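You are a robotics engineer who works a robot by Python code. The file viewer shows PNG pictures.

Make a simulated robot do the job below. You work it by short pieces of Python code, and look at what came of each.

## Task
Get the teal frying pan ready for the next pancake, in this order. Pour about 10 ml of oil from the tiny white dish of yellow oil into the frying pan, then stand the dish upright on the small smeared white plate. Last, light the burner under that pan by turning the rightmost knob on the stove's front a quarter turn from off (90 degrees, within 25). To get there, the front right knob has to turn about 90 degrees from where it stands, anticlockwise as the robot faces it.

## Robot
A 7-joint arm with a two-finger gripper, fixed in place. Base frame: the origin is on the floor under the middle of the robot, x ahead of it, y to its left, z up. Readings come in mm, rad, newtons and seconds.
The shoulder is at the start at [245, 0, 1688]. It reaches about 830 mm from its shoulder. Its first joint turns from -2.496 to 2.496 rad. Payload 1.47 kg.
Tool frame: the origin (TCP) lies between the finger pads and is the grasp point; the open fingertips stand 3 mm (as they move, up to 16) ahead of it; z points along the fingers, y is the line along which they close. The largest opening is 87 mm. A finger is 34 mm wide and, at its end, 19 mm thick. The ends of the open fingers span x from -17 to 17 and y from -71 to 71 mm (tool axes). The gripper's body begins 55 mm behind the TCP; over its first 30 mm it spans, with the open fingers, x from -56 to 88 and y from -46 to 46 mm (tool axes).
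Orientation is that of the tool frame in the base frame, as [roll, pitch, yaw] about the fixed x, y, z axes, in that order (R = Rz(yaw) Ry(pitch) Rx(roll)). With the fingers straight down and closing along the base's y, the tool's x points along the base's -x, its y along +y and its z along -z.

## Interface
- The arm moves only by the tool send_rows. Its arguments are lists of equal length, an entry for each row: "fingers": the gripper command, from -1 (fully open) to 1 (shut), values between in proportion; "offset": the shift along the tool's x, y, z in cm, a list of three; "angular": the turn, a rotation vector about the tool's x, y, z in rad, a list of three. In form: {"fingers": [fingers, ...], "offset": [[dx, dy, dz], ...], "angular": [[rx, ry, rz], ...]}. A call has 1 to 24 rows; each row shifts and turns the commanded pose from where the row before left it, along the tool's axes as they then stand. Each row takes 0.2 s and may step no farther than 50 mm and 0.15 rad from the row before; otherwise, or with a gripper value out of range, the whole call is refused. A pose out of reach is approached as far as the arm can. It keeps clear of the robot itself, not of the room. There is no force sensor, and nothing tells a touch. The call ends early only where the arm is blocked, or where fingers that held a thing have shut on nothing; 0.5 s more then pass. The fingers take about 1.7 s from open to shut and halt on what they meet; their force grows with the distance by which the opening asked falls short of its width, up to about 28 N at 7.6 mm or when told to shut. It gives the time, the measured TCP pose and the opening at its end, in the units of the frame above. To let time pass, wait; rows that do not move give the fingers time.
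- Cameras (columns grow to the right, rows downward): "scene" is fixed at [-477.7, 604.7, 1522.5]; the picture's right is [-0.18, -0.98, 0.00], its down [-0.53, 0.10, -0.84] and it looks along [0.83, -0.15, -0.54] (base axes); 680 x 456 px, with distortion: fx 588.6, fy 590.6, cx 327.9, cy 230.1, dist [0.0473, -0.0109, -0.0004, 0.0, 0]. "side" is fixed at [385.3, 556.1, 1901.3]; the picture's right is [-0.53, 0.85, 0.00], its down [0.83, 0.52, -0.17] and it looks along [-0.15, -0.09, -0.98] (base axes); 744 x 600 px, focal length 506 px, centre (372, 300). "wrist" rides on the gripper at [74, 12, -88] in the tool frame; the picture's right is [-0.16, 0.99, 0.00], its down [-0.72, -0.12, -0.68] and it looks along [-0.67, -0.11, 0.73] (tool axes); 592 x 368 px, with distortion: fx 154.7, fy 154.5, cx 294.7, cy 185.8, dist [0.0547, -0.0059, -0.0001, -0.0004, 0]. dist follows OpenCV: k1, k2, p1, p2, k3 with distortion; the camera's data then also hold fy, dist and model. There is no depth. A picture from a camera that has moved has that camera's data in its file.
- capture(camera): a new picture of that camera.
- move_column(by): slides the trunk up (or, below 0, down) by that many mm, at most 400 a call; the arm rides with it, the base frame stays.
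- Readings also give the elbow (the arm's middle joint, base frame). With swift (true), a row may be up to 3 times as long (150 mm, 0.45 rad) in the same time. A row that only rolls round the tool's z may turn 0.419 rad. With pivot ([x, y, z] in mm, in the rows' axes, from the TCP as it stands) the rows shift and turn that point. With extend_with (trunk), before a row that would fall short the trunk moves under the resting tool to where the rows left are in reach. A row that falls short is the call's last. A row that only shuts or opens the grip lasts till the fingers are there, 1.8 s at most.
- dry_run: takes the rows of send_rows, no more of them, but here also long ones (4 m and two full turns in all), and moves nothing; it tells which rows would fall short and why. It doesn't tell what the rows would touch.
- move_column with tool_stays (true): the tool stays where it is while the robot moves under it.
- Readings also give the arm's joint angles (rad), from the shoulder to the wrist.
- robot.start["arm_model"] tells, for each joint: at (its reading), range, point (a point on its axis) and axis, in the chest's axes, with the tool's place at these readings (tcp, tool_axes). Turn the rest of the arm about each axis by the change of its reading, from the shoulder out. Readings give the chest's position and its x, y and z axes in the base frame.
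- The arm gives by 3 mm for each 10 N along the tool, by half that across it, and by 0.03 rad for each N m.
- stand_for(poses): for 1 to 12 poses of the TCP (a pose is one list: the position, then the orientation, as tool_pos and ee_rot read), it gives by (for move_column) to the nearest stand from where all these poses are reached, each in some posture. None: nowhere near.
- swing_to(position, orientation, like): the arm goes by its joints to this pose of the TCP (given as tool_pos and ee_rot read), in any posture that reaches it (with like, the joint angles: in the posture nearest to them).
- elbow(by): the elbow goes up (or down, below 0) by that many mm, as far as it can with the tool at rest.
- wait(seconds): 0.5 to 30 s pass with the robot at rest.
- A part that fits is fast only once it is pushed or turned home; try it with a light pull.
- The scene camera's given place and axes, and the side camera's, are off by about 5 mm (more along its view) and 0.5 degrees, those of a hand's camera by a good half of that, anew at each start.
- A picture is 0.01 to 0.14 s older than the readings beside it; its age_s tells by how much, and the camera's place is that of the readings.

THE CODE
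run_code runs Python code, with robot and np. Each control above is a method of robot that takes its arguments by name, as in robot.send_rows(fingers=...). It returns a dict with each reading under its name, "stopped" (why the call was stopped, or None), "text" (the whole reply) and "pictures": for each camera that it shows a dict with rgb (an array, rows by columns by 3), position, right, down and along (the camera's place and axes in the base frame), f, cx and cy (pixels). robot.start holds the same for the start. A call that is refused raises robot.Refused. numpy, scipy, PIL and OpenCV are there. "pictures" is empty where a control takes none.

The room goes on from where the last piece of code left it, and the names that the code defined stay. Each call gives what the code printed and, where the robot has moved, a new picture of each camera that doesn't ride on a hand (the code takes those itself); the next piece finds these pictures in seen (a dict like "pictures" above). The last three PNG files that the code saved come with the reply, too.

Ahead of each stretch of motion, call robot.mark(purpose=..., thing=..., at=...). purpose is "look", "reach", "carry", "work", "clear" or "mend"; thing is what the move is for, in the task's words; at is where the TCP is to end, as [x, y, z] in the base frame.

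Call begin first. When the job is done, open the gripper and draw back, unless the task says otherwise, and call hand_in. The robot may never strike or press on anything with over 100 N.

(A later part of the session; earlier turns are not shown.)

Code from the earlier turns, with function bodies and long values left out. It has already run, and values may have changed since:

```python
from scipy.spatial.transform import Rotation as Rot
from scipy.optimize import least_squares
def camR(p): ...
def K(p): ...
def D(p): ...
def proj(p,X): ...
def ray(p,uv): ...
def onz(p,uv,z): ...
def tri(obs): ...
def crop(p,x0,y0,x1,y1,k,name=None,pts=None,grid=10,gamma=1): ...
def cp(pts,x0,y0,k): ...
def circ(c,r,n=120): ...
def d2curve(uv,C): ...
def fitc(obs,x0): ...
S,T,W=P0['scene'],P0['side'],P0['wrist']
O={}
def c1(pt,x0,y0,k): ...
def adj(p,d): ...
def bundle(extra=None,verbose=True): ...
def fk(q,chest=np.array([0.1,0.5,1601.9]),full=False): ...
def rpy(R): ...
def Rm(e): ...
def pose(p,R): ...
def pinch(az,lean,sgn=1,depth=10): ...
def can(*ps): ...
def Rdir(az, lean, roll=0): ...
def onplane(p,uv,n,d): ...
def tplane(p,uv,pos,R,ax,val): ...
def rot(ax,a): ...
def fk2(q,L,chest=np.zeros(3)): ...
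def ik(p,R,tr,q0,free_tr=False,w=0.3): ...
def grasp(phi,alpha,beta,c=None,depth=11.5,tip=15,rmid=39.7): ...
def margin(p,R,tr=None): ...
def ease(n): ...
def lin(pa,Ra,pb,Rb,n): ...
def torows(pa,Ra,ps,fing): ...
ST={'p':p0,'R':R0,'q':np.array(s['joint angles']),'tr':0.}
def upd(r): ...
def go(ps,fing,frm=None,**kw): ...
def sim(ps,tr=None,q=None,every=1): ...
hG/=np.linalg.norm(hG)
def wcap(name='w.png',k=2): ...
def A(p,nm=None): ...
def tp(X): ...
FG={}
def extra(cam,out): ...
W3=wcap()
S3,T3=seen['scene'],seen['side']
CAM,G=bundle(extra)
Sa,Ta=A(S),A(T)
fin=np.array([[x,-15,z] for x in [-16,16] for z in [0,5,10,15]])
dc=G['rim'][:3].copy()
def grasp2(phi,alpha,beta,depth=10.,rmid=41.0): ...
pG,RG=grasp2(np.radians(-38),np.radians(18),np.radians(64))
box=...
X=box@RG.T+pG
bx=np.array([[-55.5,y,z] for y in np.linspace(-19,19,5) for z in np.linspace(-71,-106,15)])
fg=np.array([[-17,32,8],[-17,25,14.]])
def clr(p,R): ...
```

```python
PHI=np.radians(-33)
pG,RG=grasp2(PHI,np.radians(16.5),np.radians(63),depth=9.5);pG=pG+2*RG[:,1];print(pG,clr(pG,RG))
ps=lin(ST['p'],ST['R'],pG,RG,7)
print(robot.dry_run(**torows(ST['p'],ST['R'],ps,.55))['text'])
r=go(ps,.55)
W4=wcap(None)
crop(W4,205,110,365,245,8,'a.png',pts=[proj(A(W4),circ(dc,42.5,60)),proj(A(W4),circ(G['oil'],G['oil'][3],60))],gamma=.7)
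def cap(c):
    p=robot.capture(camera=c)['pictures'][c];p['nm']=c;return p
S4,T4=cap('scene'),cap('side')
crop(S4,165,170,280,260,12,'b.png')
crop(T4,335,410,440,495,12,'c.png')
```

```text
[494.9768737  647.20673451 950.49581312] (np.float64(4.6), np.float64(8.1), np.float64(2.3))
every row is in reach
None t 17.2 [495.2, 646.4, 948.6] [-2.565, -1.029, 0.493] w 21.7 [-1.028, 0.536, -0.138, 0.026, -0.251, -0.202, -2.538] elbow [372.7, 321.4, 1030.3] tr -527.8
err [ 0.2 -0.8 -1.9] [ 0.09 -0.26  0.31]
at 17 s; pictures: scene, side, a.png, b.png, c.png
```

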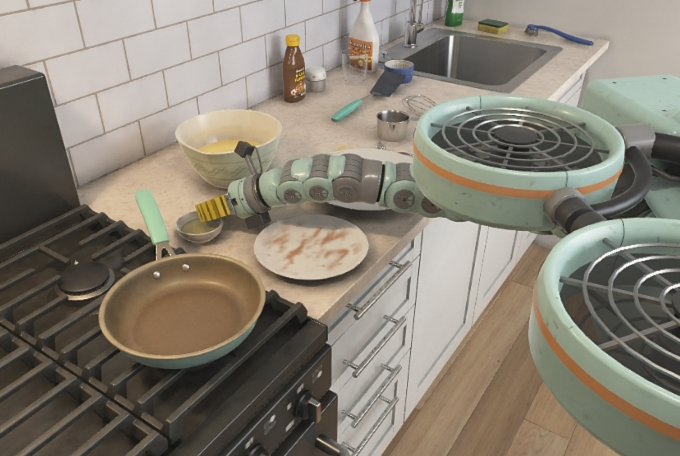

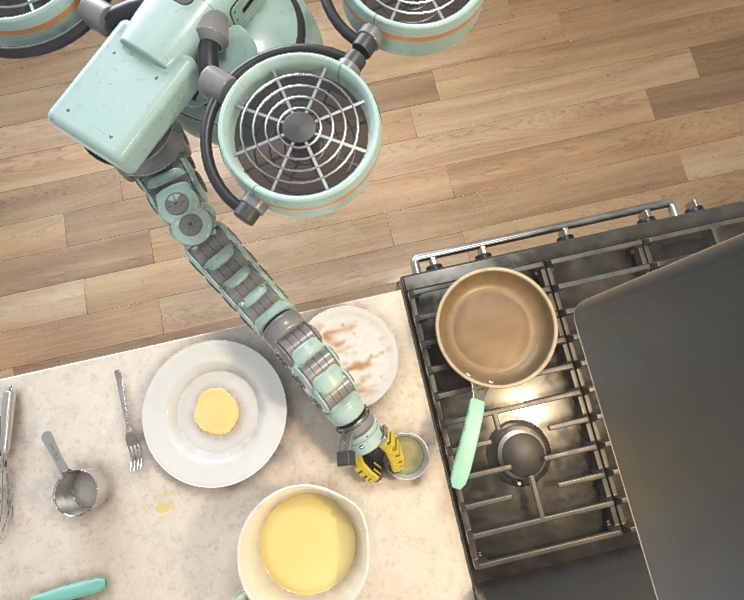

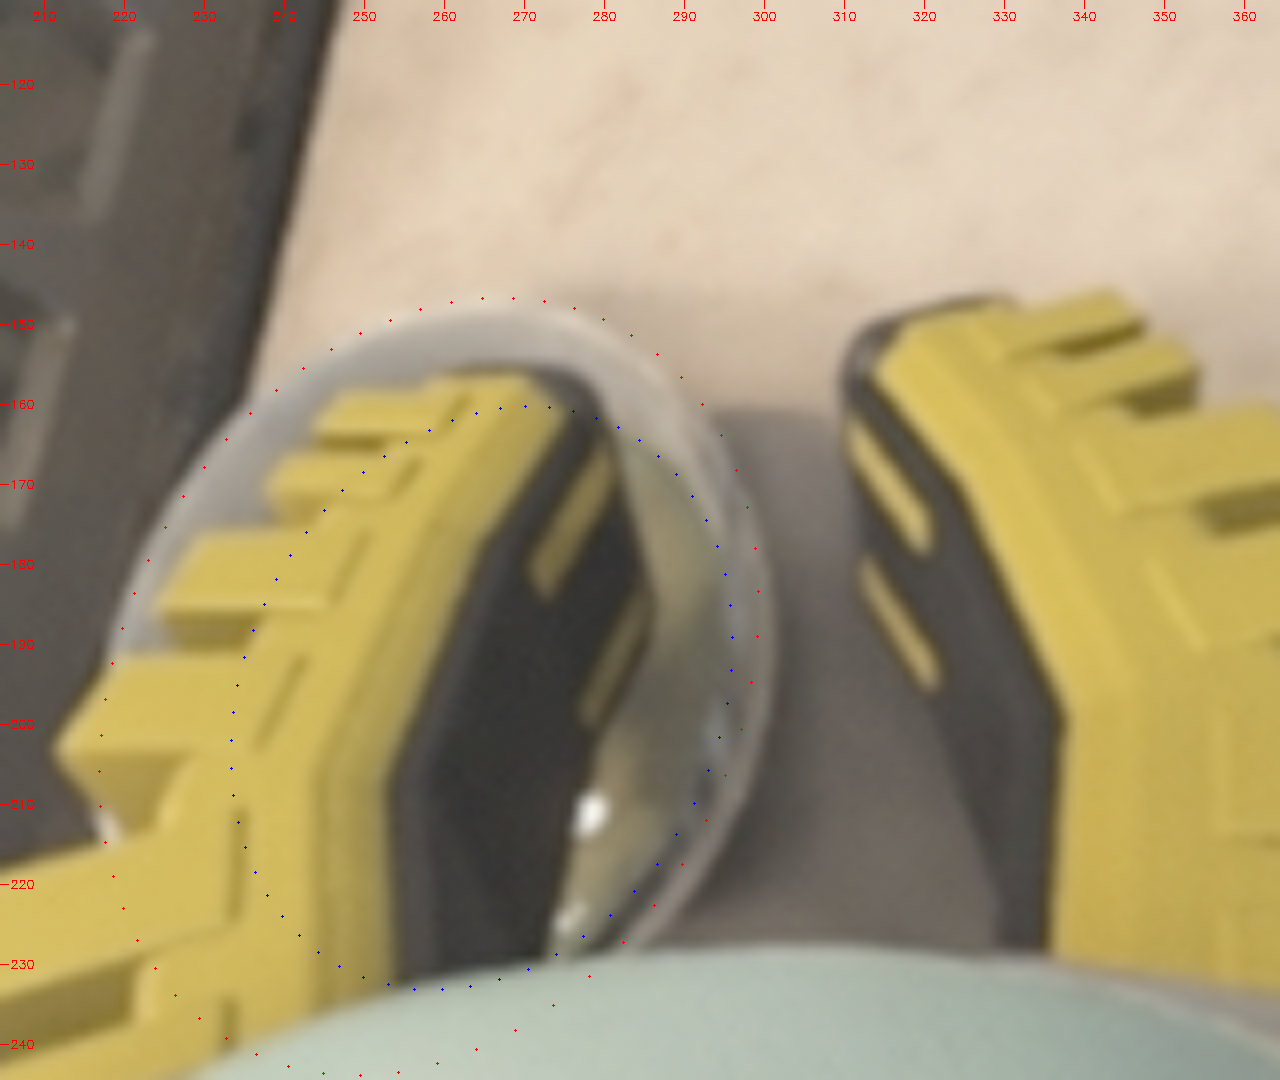

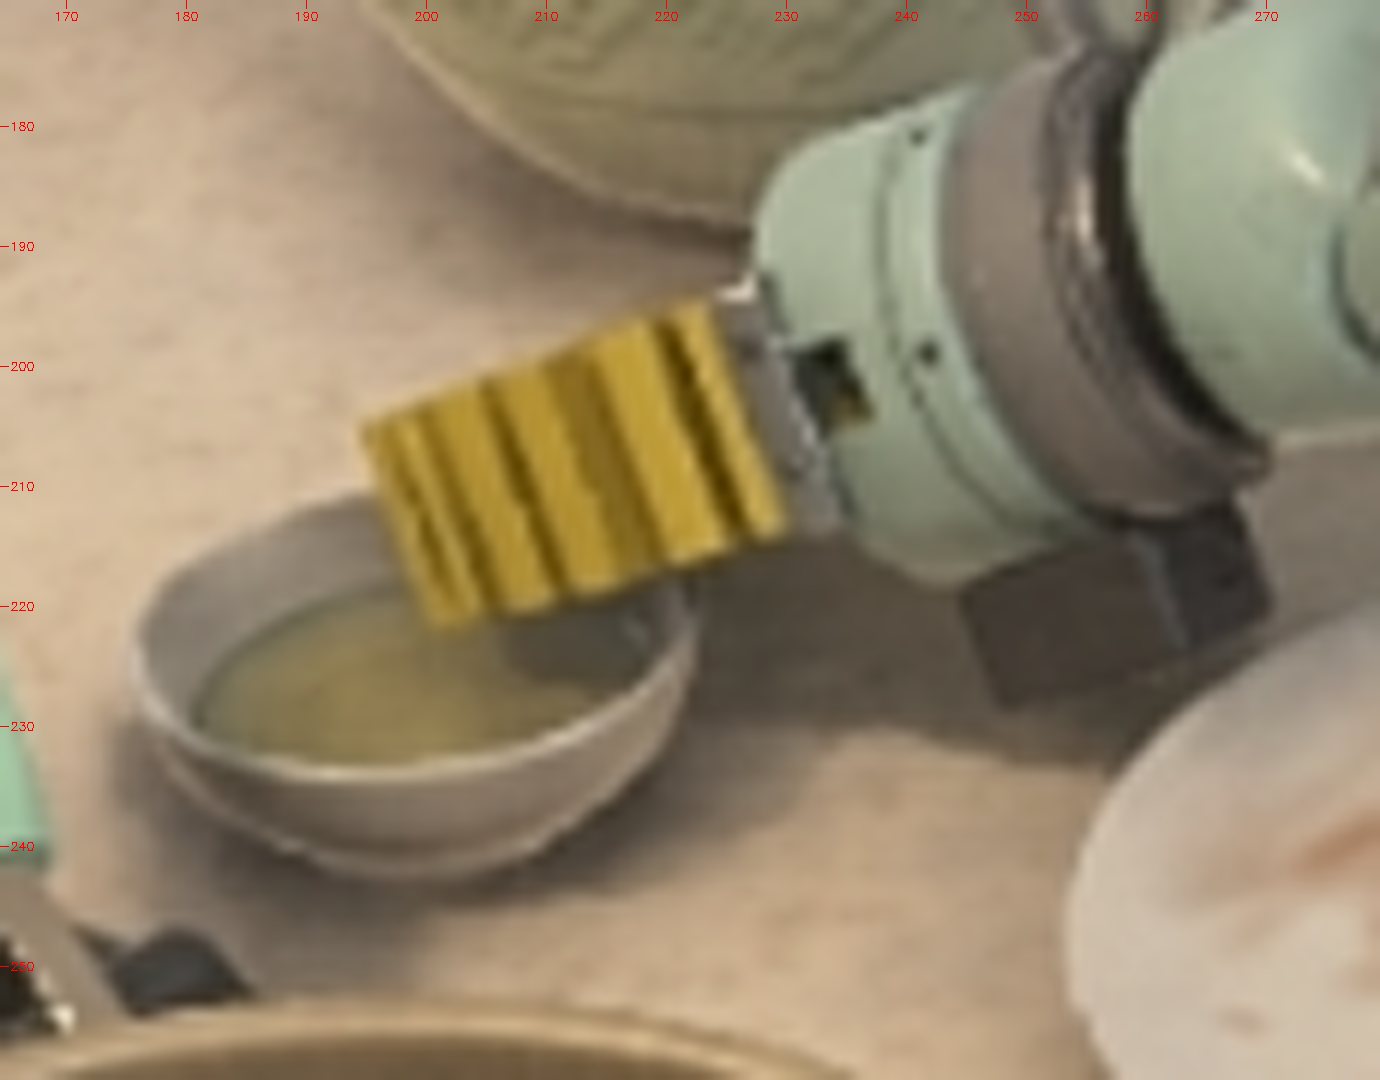

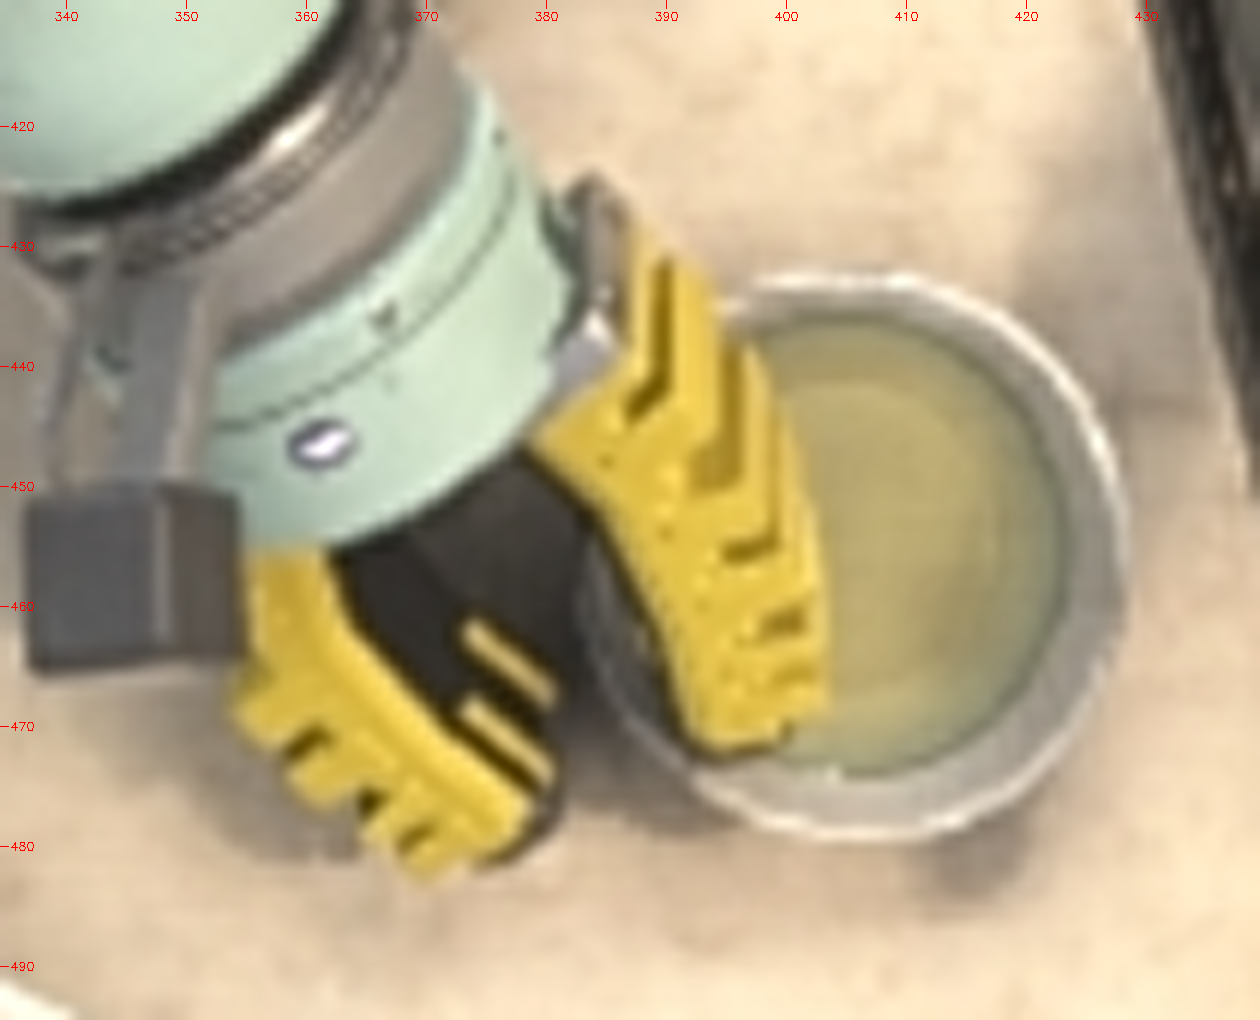

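```python
pp=ST['p']+[0,0,1.0]
r=go([(pp,ST['R'])]*6,[.66,.77,1,1,1,1]);print(r['chest position'],r['chest axes'])
def look(n=''):
    w,s_,t=wcap(None),cap('scene'),cap('side');return w,s_,t
W5,S5,T5=look()
crop(W5,205,110,365,245,8,'a.png',pts=[proj(A(W5),circ(dc,42.5,60)),proj(A(W5),circ(G['oil'],G['oil'][3],60))],gamma=.7)
crop(S5,165,170,280,260,12,'b.png',pts=[proj(Sa,circ(dc,42.5,60))])
crop(T5,335,410,440,495,12,'c.png',pts=[proj(Ta,circ(dc,42.5,60))])
```

```text
None t 19.3 [495.5, 648.2, 950.8] [-2.561, -1.031, 0.488] w 0.1 [-1.025, 0.538, -0.14, 0.024, -0.248, -0.202, -2.538] elbow [372.2, 321.4, 1028.2] tr -527.8
err [0.3 1.8 1.2] [ 0.16 -0.05 -0.09]
[0.6, 0.5, 1074.1] [[1.0, 0.0, 0.0001], [0.0, 1.0, 0.0001], [-0.0001, -0.0001, 1.0]]
at 20 s; pictures: scene, side, a.png, b.png, c.png
```

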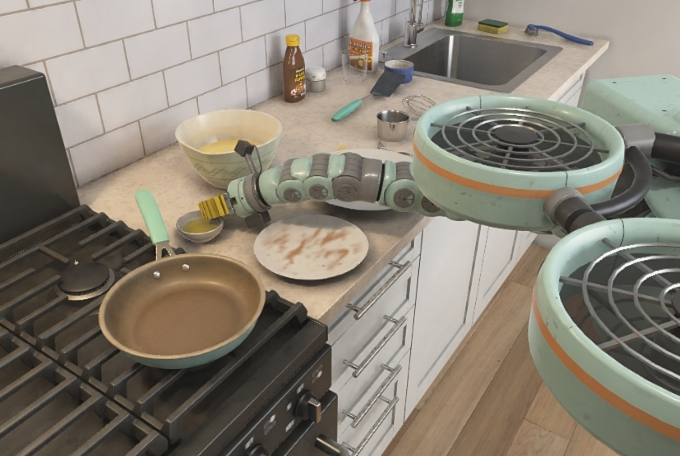

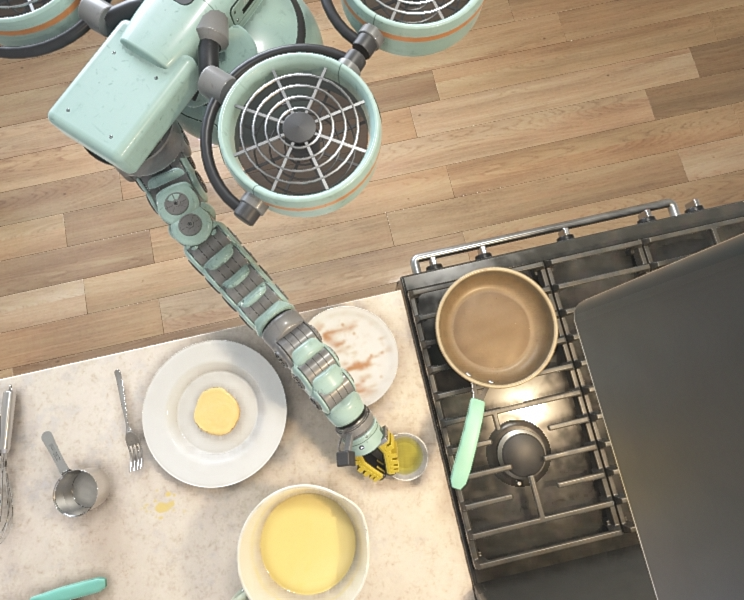

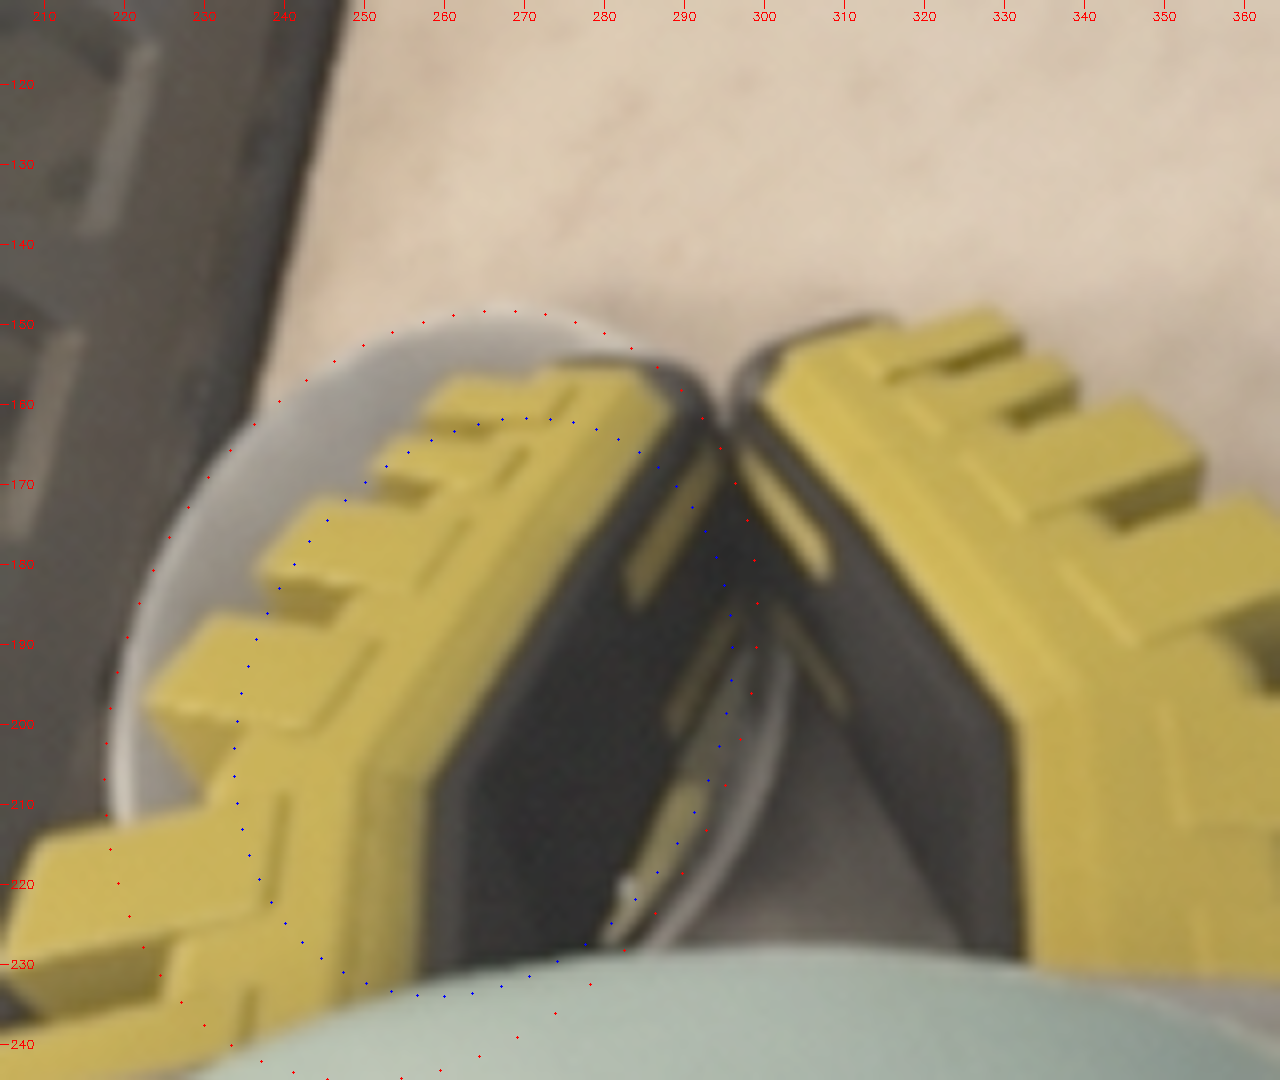

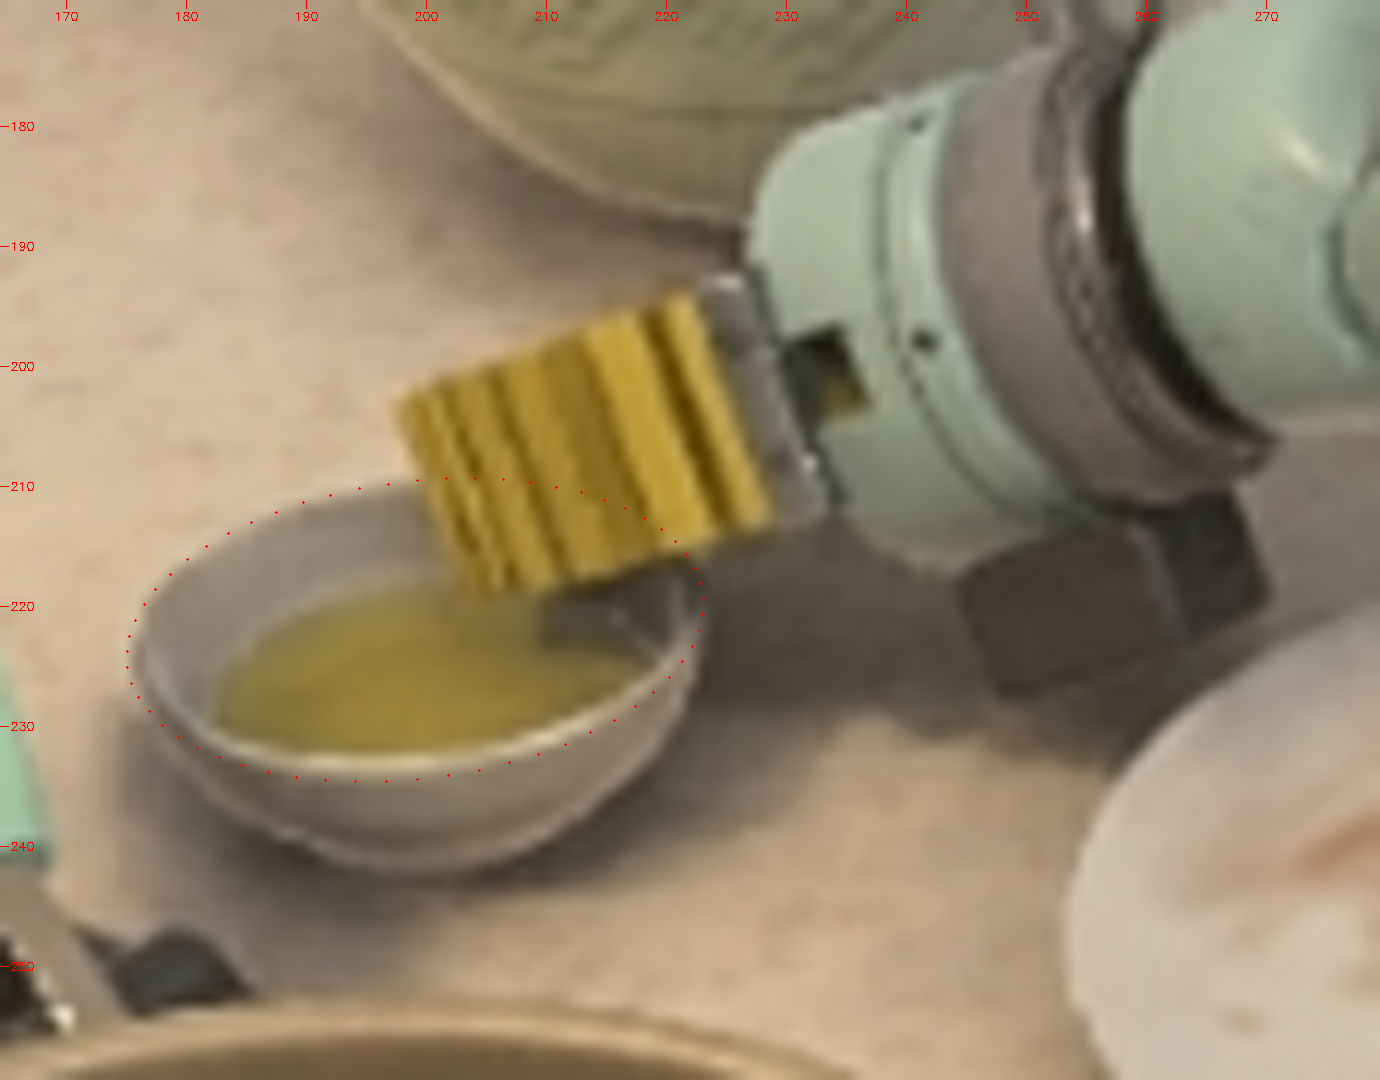

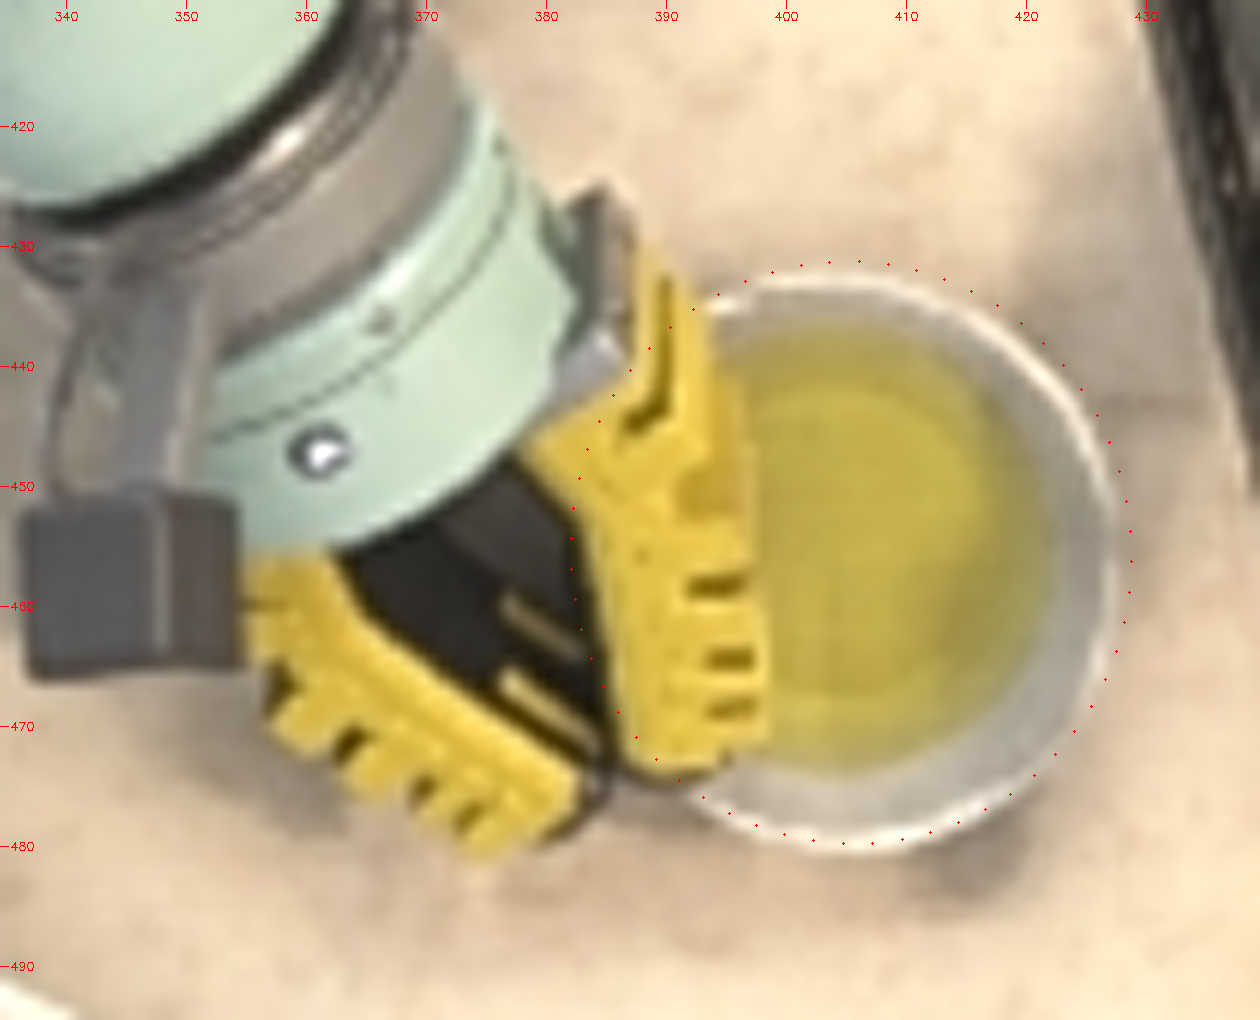

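```python
robot.mark(purpose='carry',thing='tiny white dish of oil',at=[250.,645.,1045.])
pGr,RGr=ST['p'].copy(),ST['R'].copy()
ps=lin(ST['p'],ST['R'],ST['p']+[0,0,25]-5*hG,ST['R'],7)
r=go(ps,1)
W6,S6,T6=look();dd=dc+ST['p']-pGr
crop(W6,205,110,365,245,8,'a.png',pts=[proj(A(W6),circ(dd,42.5,60))],gamma=.7)
crop(S6,165,170,280,260,12,'b.png',pts=[proj(Sa,circ(dd,42.5,60))])
crop(T6,335,410,440,495,12,'c.png',pts=[proj(Ta,circ(dd,42.5,60))])
```

```text
None t 21.3 [493.5, 642.9, 975.7] [-2.565, -1.031, 0.492] w 0.1 [-0.976, 0.538, -0.175, 0.054, -0.239, -0.243, -2.553] elbow [373.3, 316.7, 1040.4] tr -527.8
err [-0.2 -0.6 -0.1] [-0.1  -0.06  0.03]
at 22 s; pictures: scene, side, a.png, b.png, c.png
```

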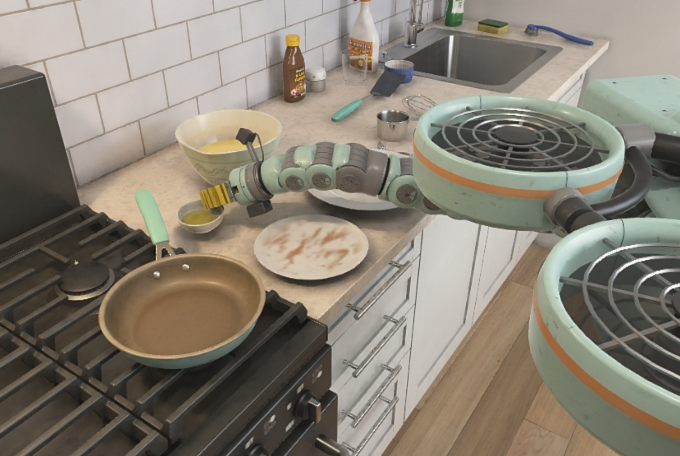

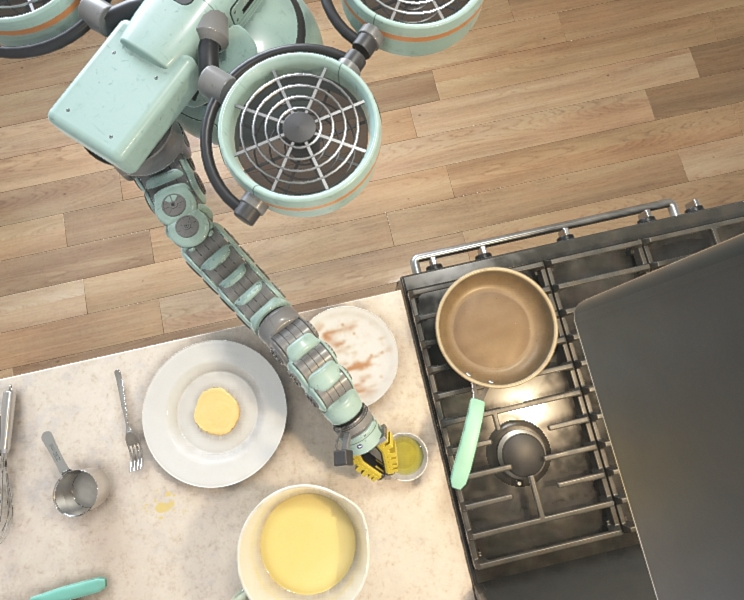

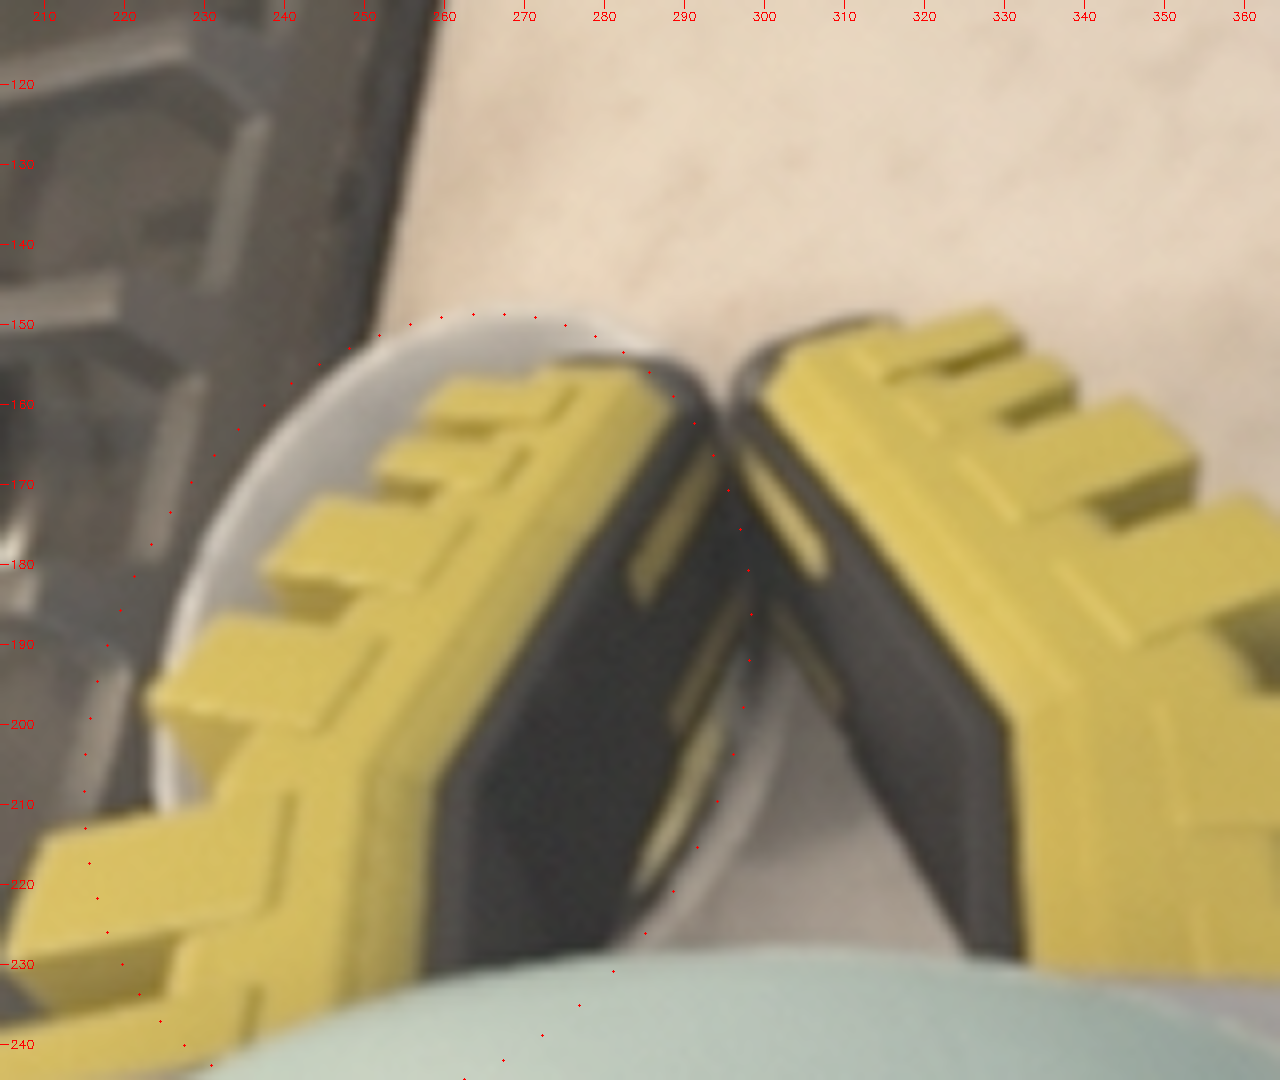

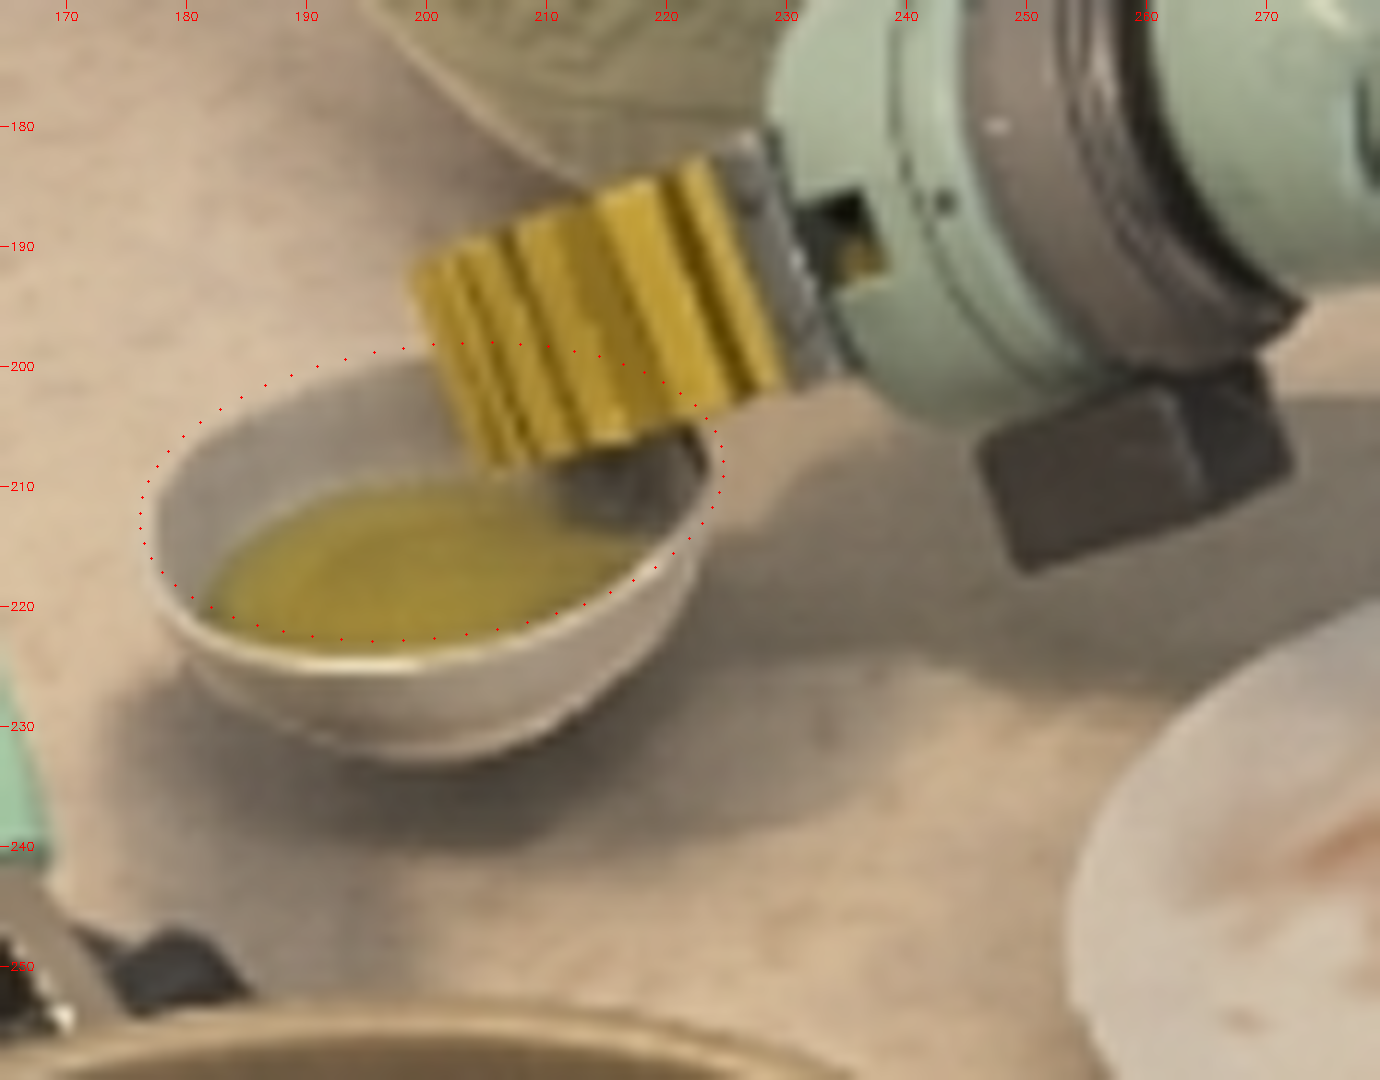

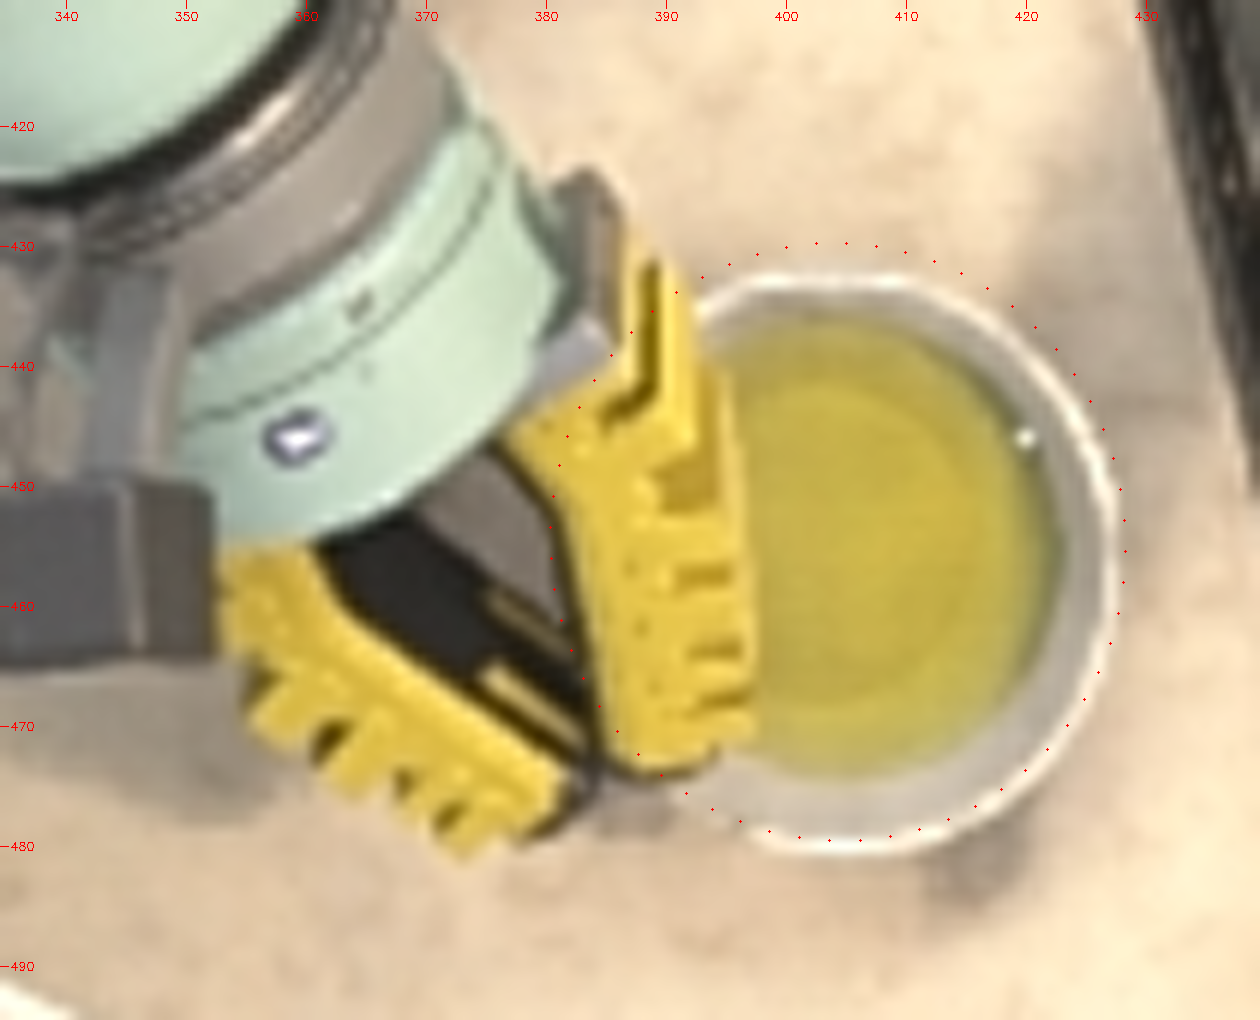

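```python
def circ3(c,tilt,r,n=120,dz=0):
    R=Rot.from_rotvec([tilt[0],tilt[1],0]).as_matrix();return circ([0,0,dz],r,n)@R.T+c
def fitd(obs,c0,r=42.5,t0=(0,0)):
    f=lambda x:np.concatenate([d2curve(uv,proj(p,circ3(x[:3],x[3:5],r))) for p,uv in obs])
    q=least_squares(f,np.r_[c0,t0],x_scale=[1,1,1,.02,.02]);x=q.x;n=Rot.from_rotvec([x[3],x[4],0]).apply([0,0,1])
    print('centre',x[:3].round(1),'tilt',np.degrees(np.arccos(n[2])).round(1),'toward',np.degrees(np.arctan2(n[1],n[0])).round(),'rms',np.std(q.fun).round(2));return x[:3],n
o6=[(Sa,cp([(143,540),(170,465),(240,408),(330,368),(410,352),(722,470),(700,530),(640,585),(560,635),(460,668),(360,677),(260,664),(180,620)],165,170,12)),
(Ta,cp([(700,305),(770,277),(850,270),(940,287),(1030,350),(1095,440),(1122,560),(1100,680),(1040,775),(950,835),(850,857),(760,845)],335,410,12)),
(A(W6),cp([(158,800),(154,730),(170,630),(205,535),(260,450),(330,382),(420,330),(510,310),(590,318)],205,110,8))]
c6,n6=fitd(o6,dd);fitd(o6[:2],dd)
fitd([(Sa,O['rim'][0][1]),(Ta,O['rim'][1][1])],dc)
def edge_row(p,row,c0,c1_):
    g=p['rgb'][row-1:row+2,c0:c1_].astype(float).mean((0,2));d=np.diff(g);i=d.argmax();w=d[max(i-2,0):i+3].clip(0);return c0+.5+(w*np.arange(max(i-2,0),i+3)).sum()/w.sum()
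print([round(edge_row(W6,r_,c,c+16),2) for r_,c in [(178,224),(188,219),(207,217)]])
r=robot.wait(seconds=2);upd(r)
W7=wcap(None)
print([round(edge_row(W7,r_,c,c+16),2) for r_,c in [(178,224),(188,219),(207,217)]])
```

```text
centre [457.1 664.7 967.2] tilt 3.4 toward 153.0 rms 0.37
centre [457.3 664.7 967.5] tilt 4.2 toward 141.0 rms 0.31
centre [456.1 668.3 947.3] tilt 0.4 toward -161.0 rms 0.13
[np.float64(229.67), np.float64(226.0), np.float64(223.66)]
None t 24.5 [494.9, 641.3, 974.2] [-2.566, -1.031, 0.492] w 0.1 [-0.974, 0.536, -0.175, 0.056, -0.241, -0.243, -2.553] elbow [374.4, 317.1, 1037.8] tr -527.8
[np.float64(230.44), np.float64(226.67), np.float64(224.26)]
at 24 s; pictures: scene, side
```

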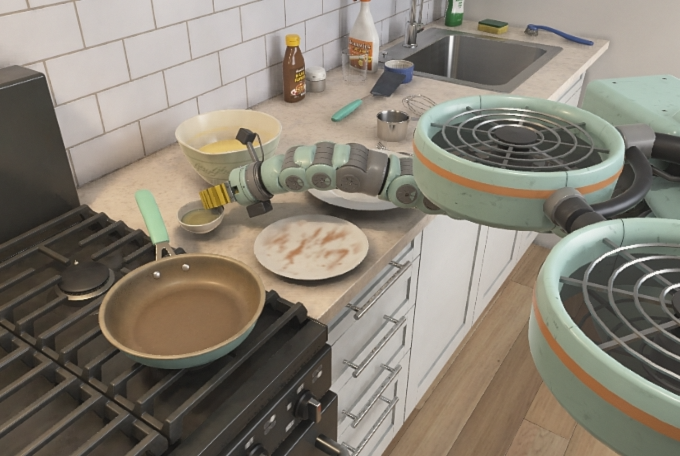

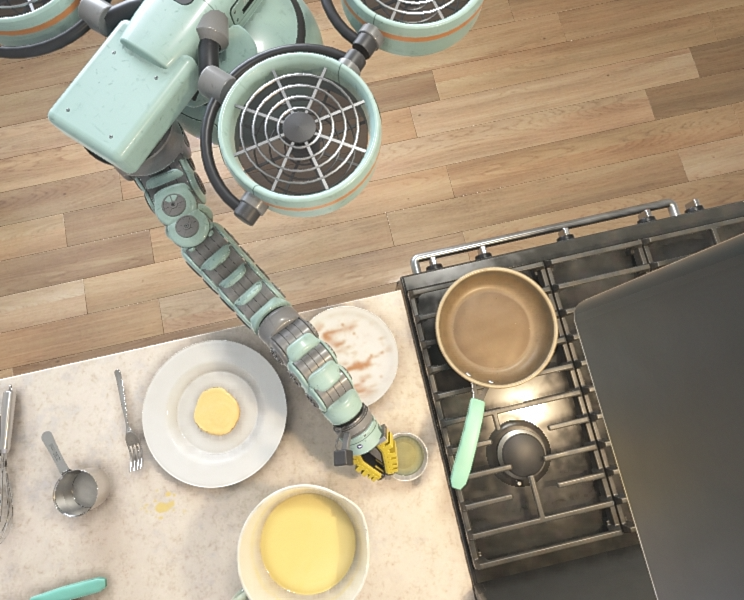

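```python
r=robot.wait(seconds=2);upd(r)
W8,S8,T8=look()
print([round(edge_row(W8,r_,c,c+16),2) for r_,c in [(178,224),(188,219),(207,217)]])
crop(W8,205,110,365,245,8,'a.png',gamma=.7)
crop(S8,165,185,240,245,16,'b.png')
crop(T8,370,420,440,490,16,'c.png')
```

```text
None t 26.5 [494.9, 641.3, 974.2] [-2.566, -1.031, 0.49] w 0.1 [-0.974, 0.536, -0.175, 0.056, -0.241, -0.243, -2.553] elbow [374.4, 317.1, 1037.8] tr -527.8
[np.float64(230.78), np.float64(226.97), np.float64(224.79)]
at 26 s; pictures: scene, side, a.png, b.png, c.png
```

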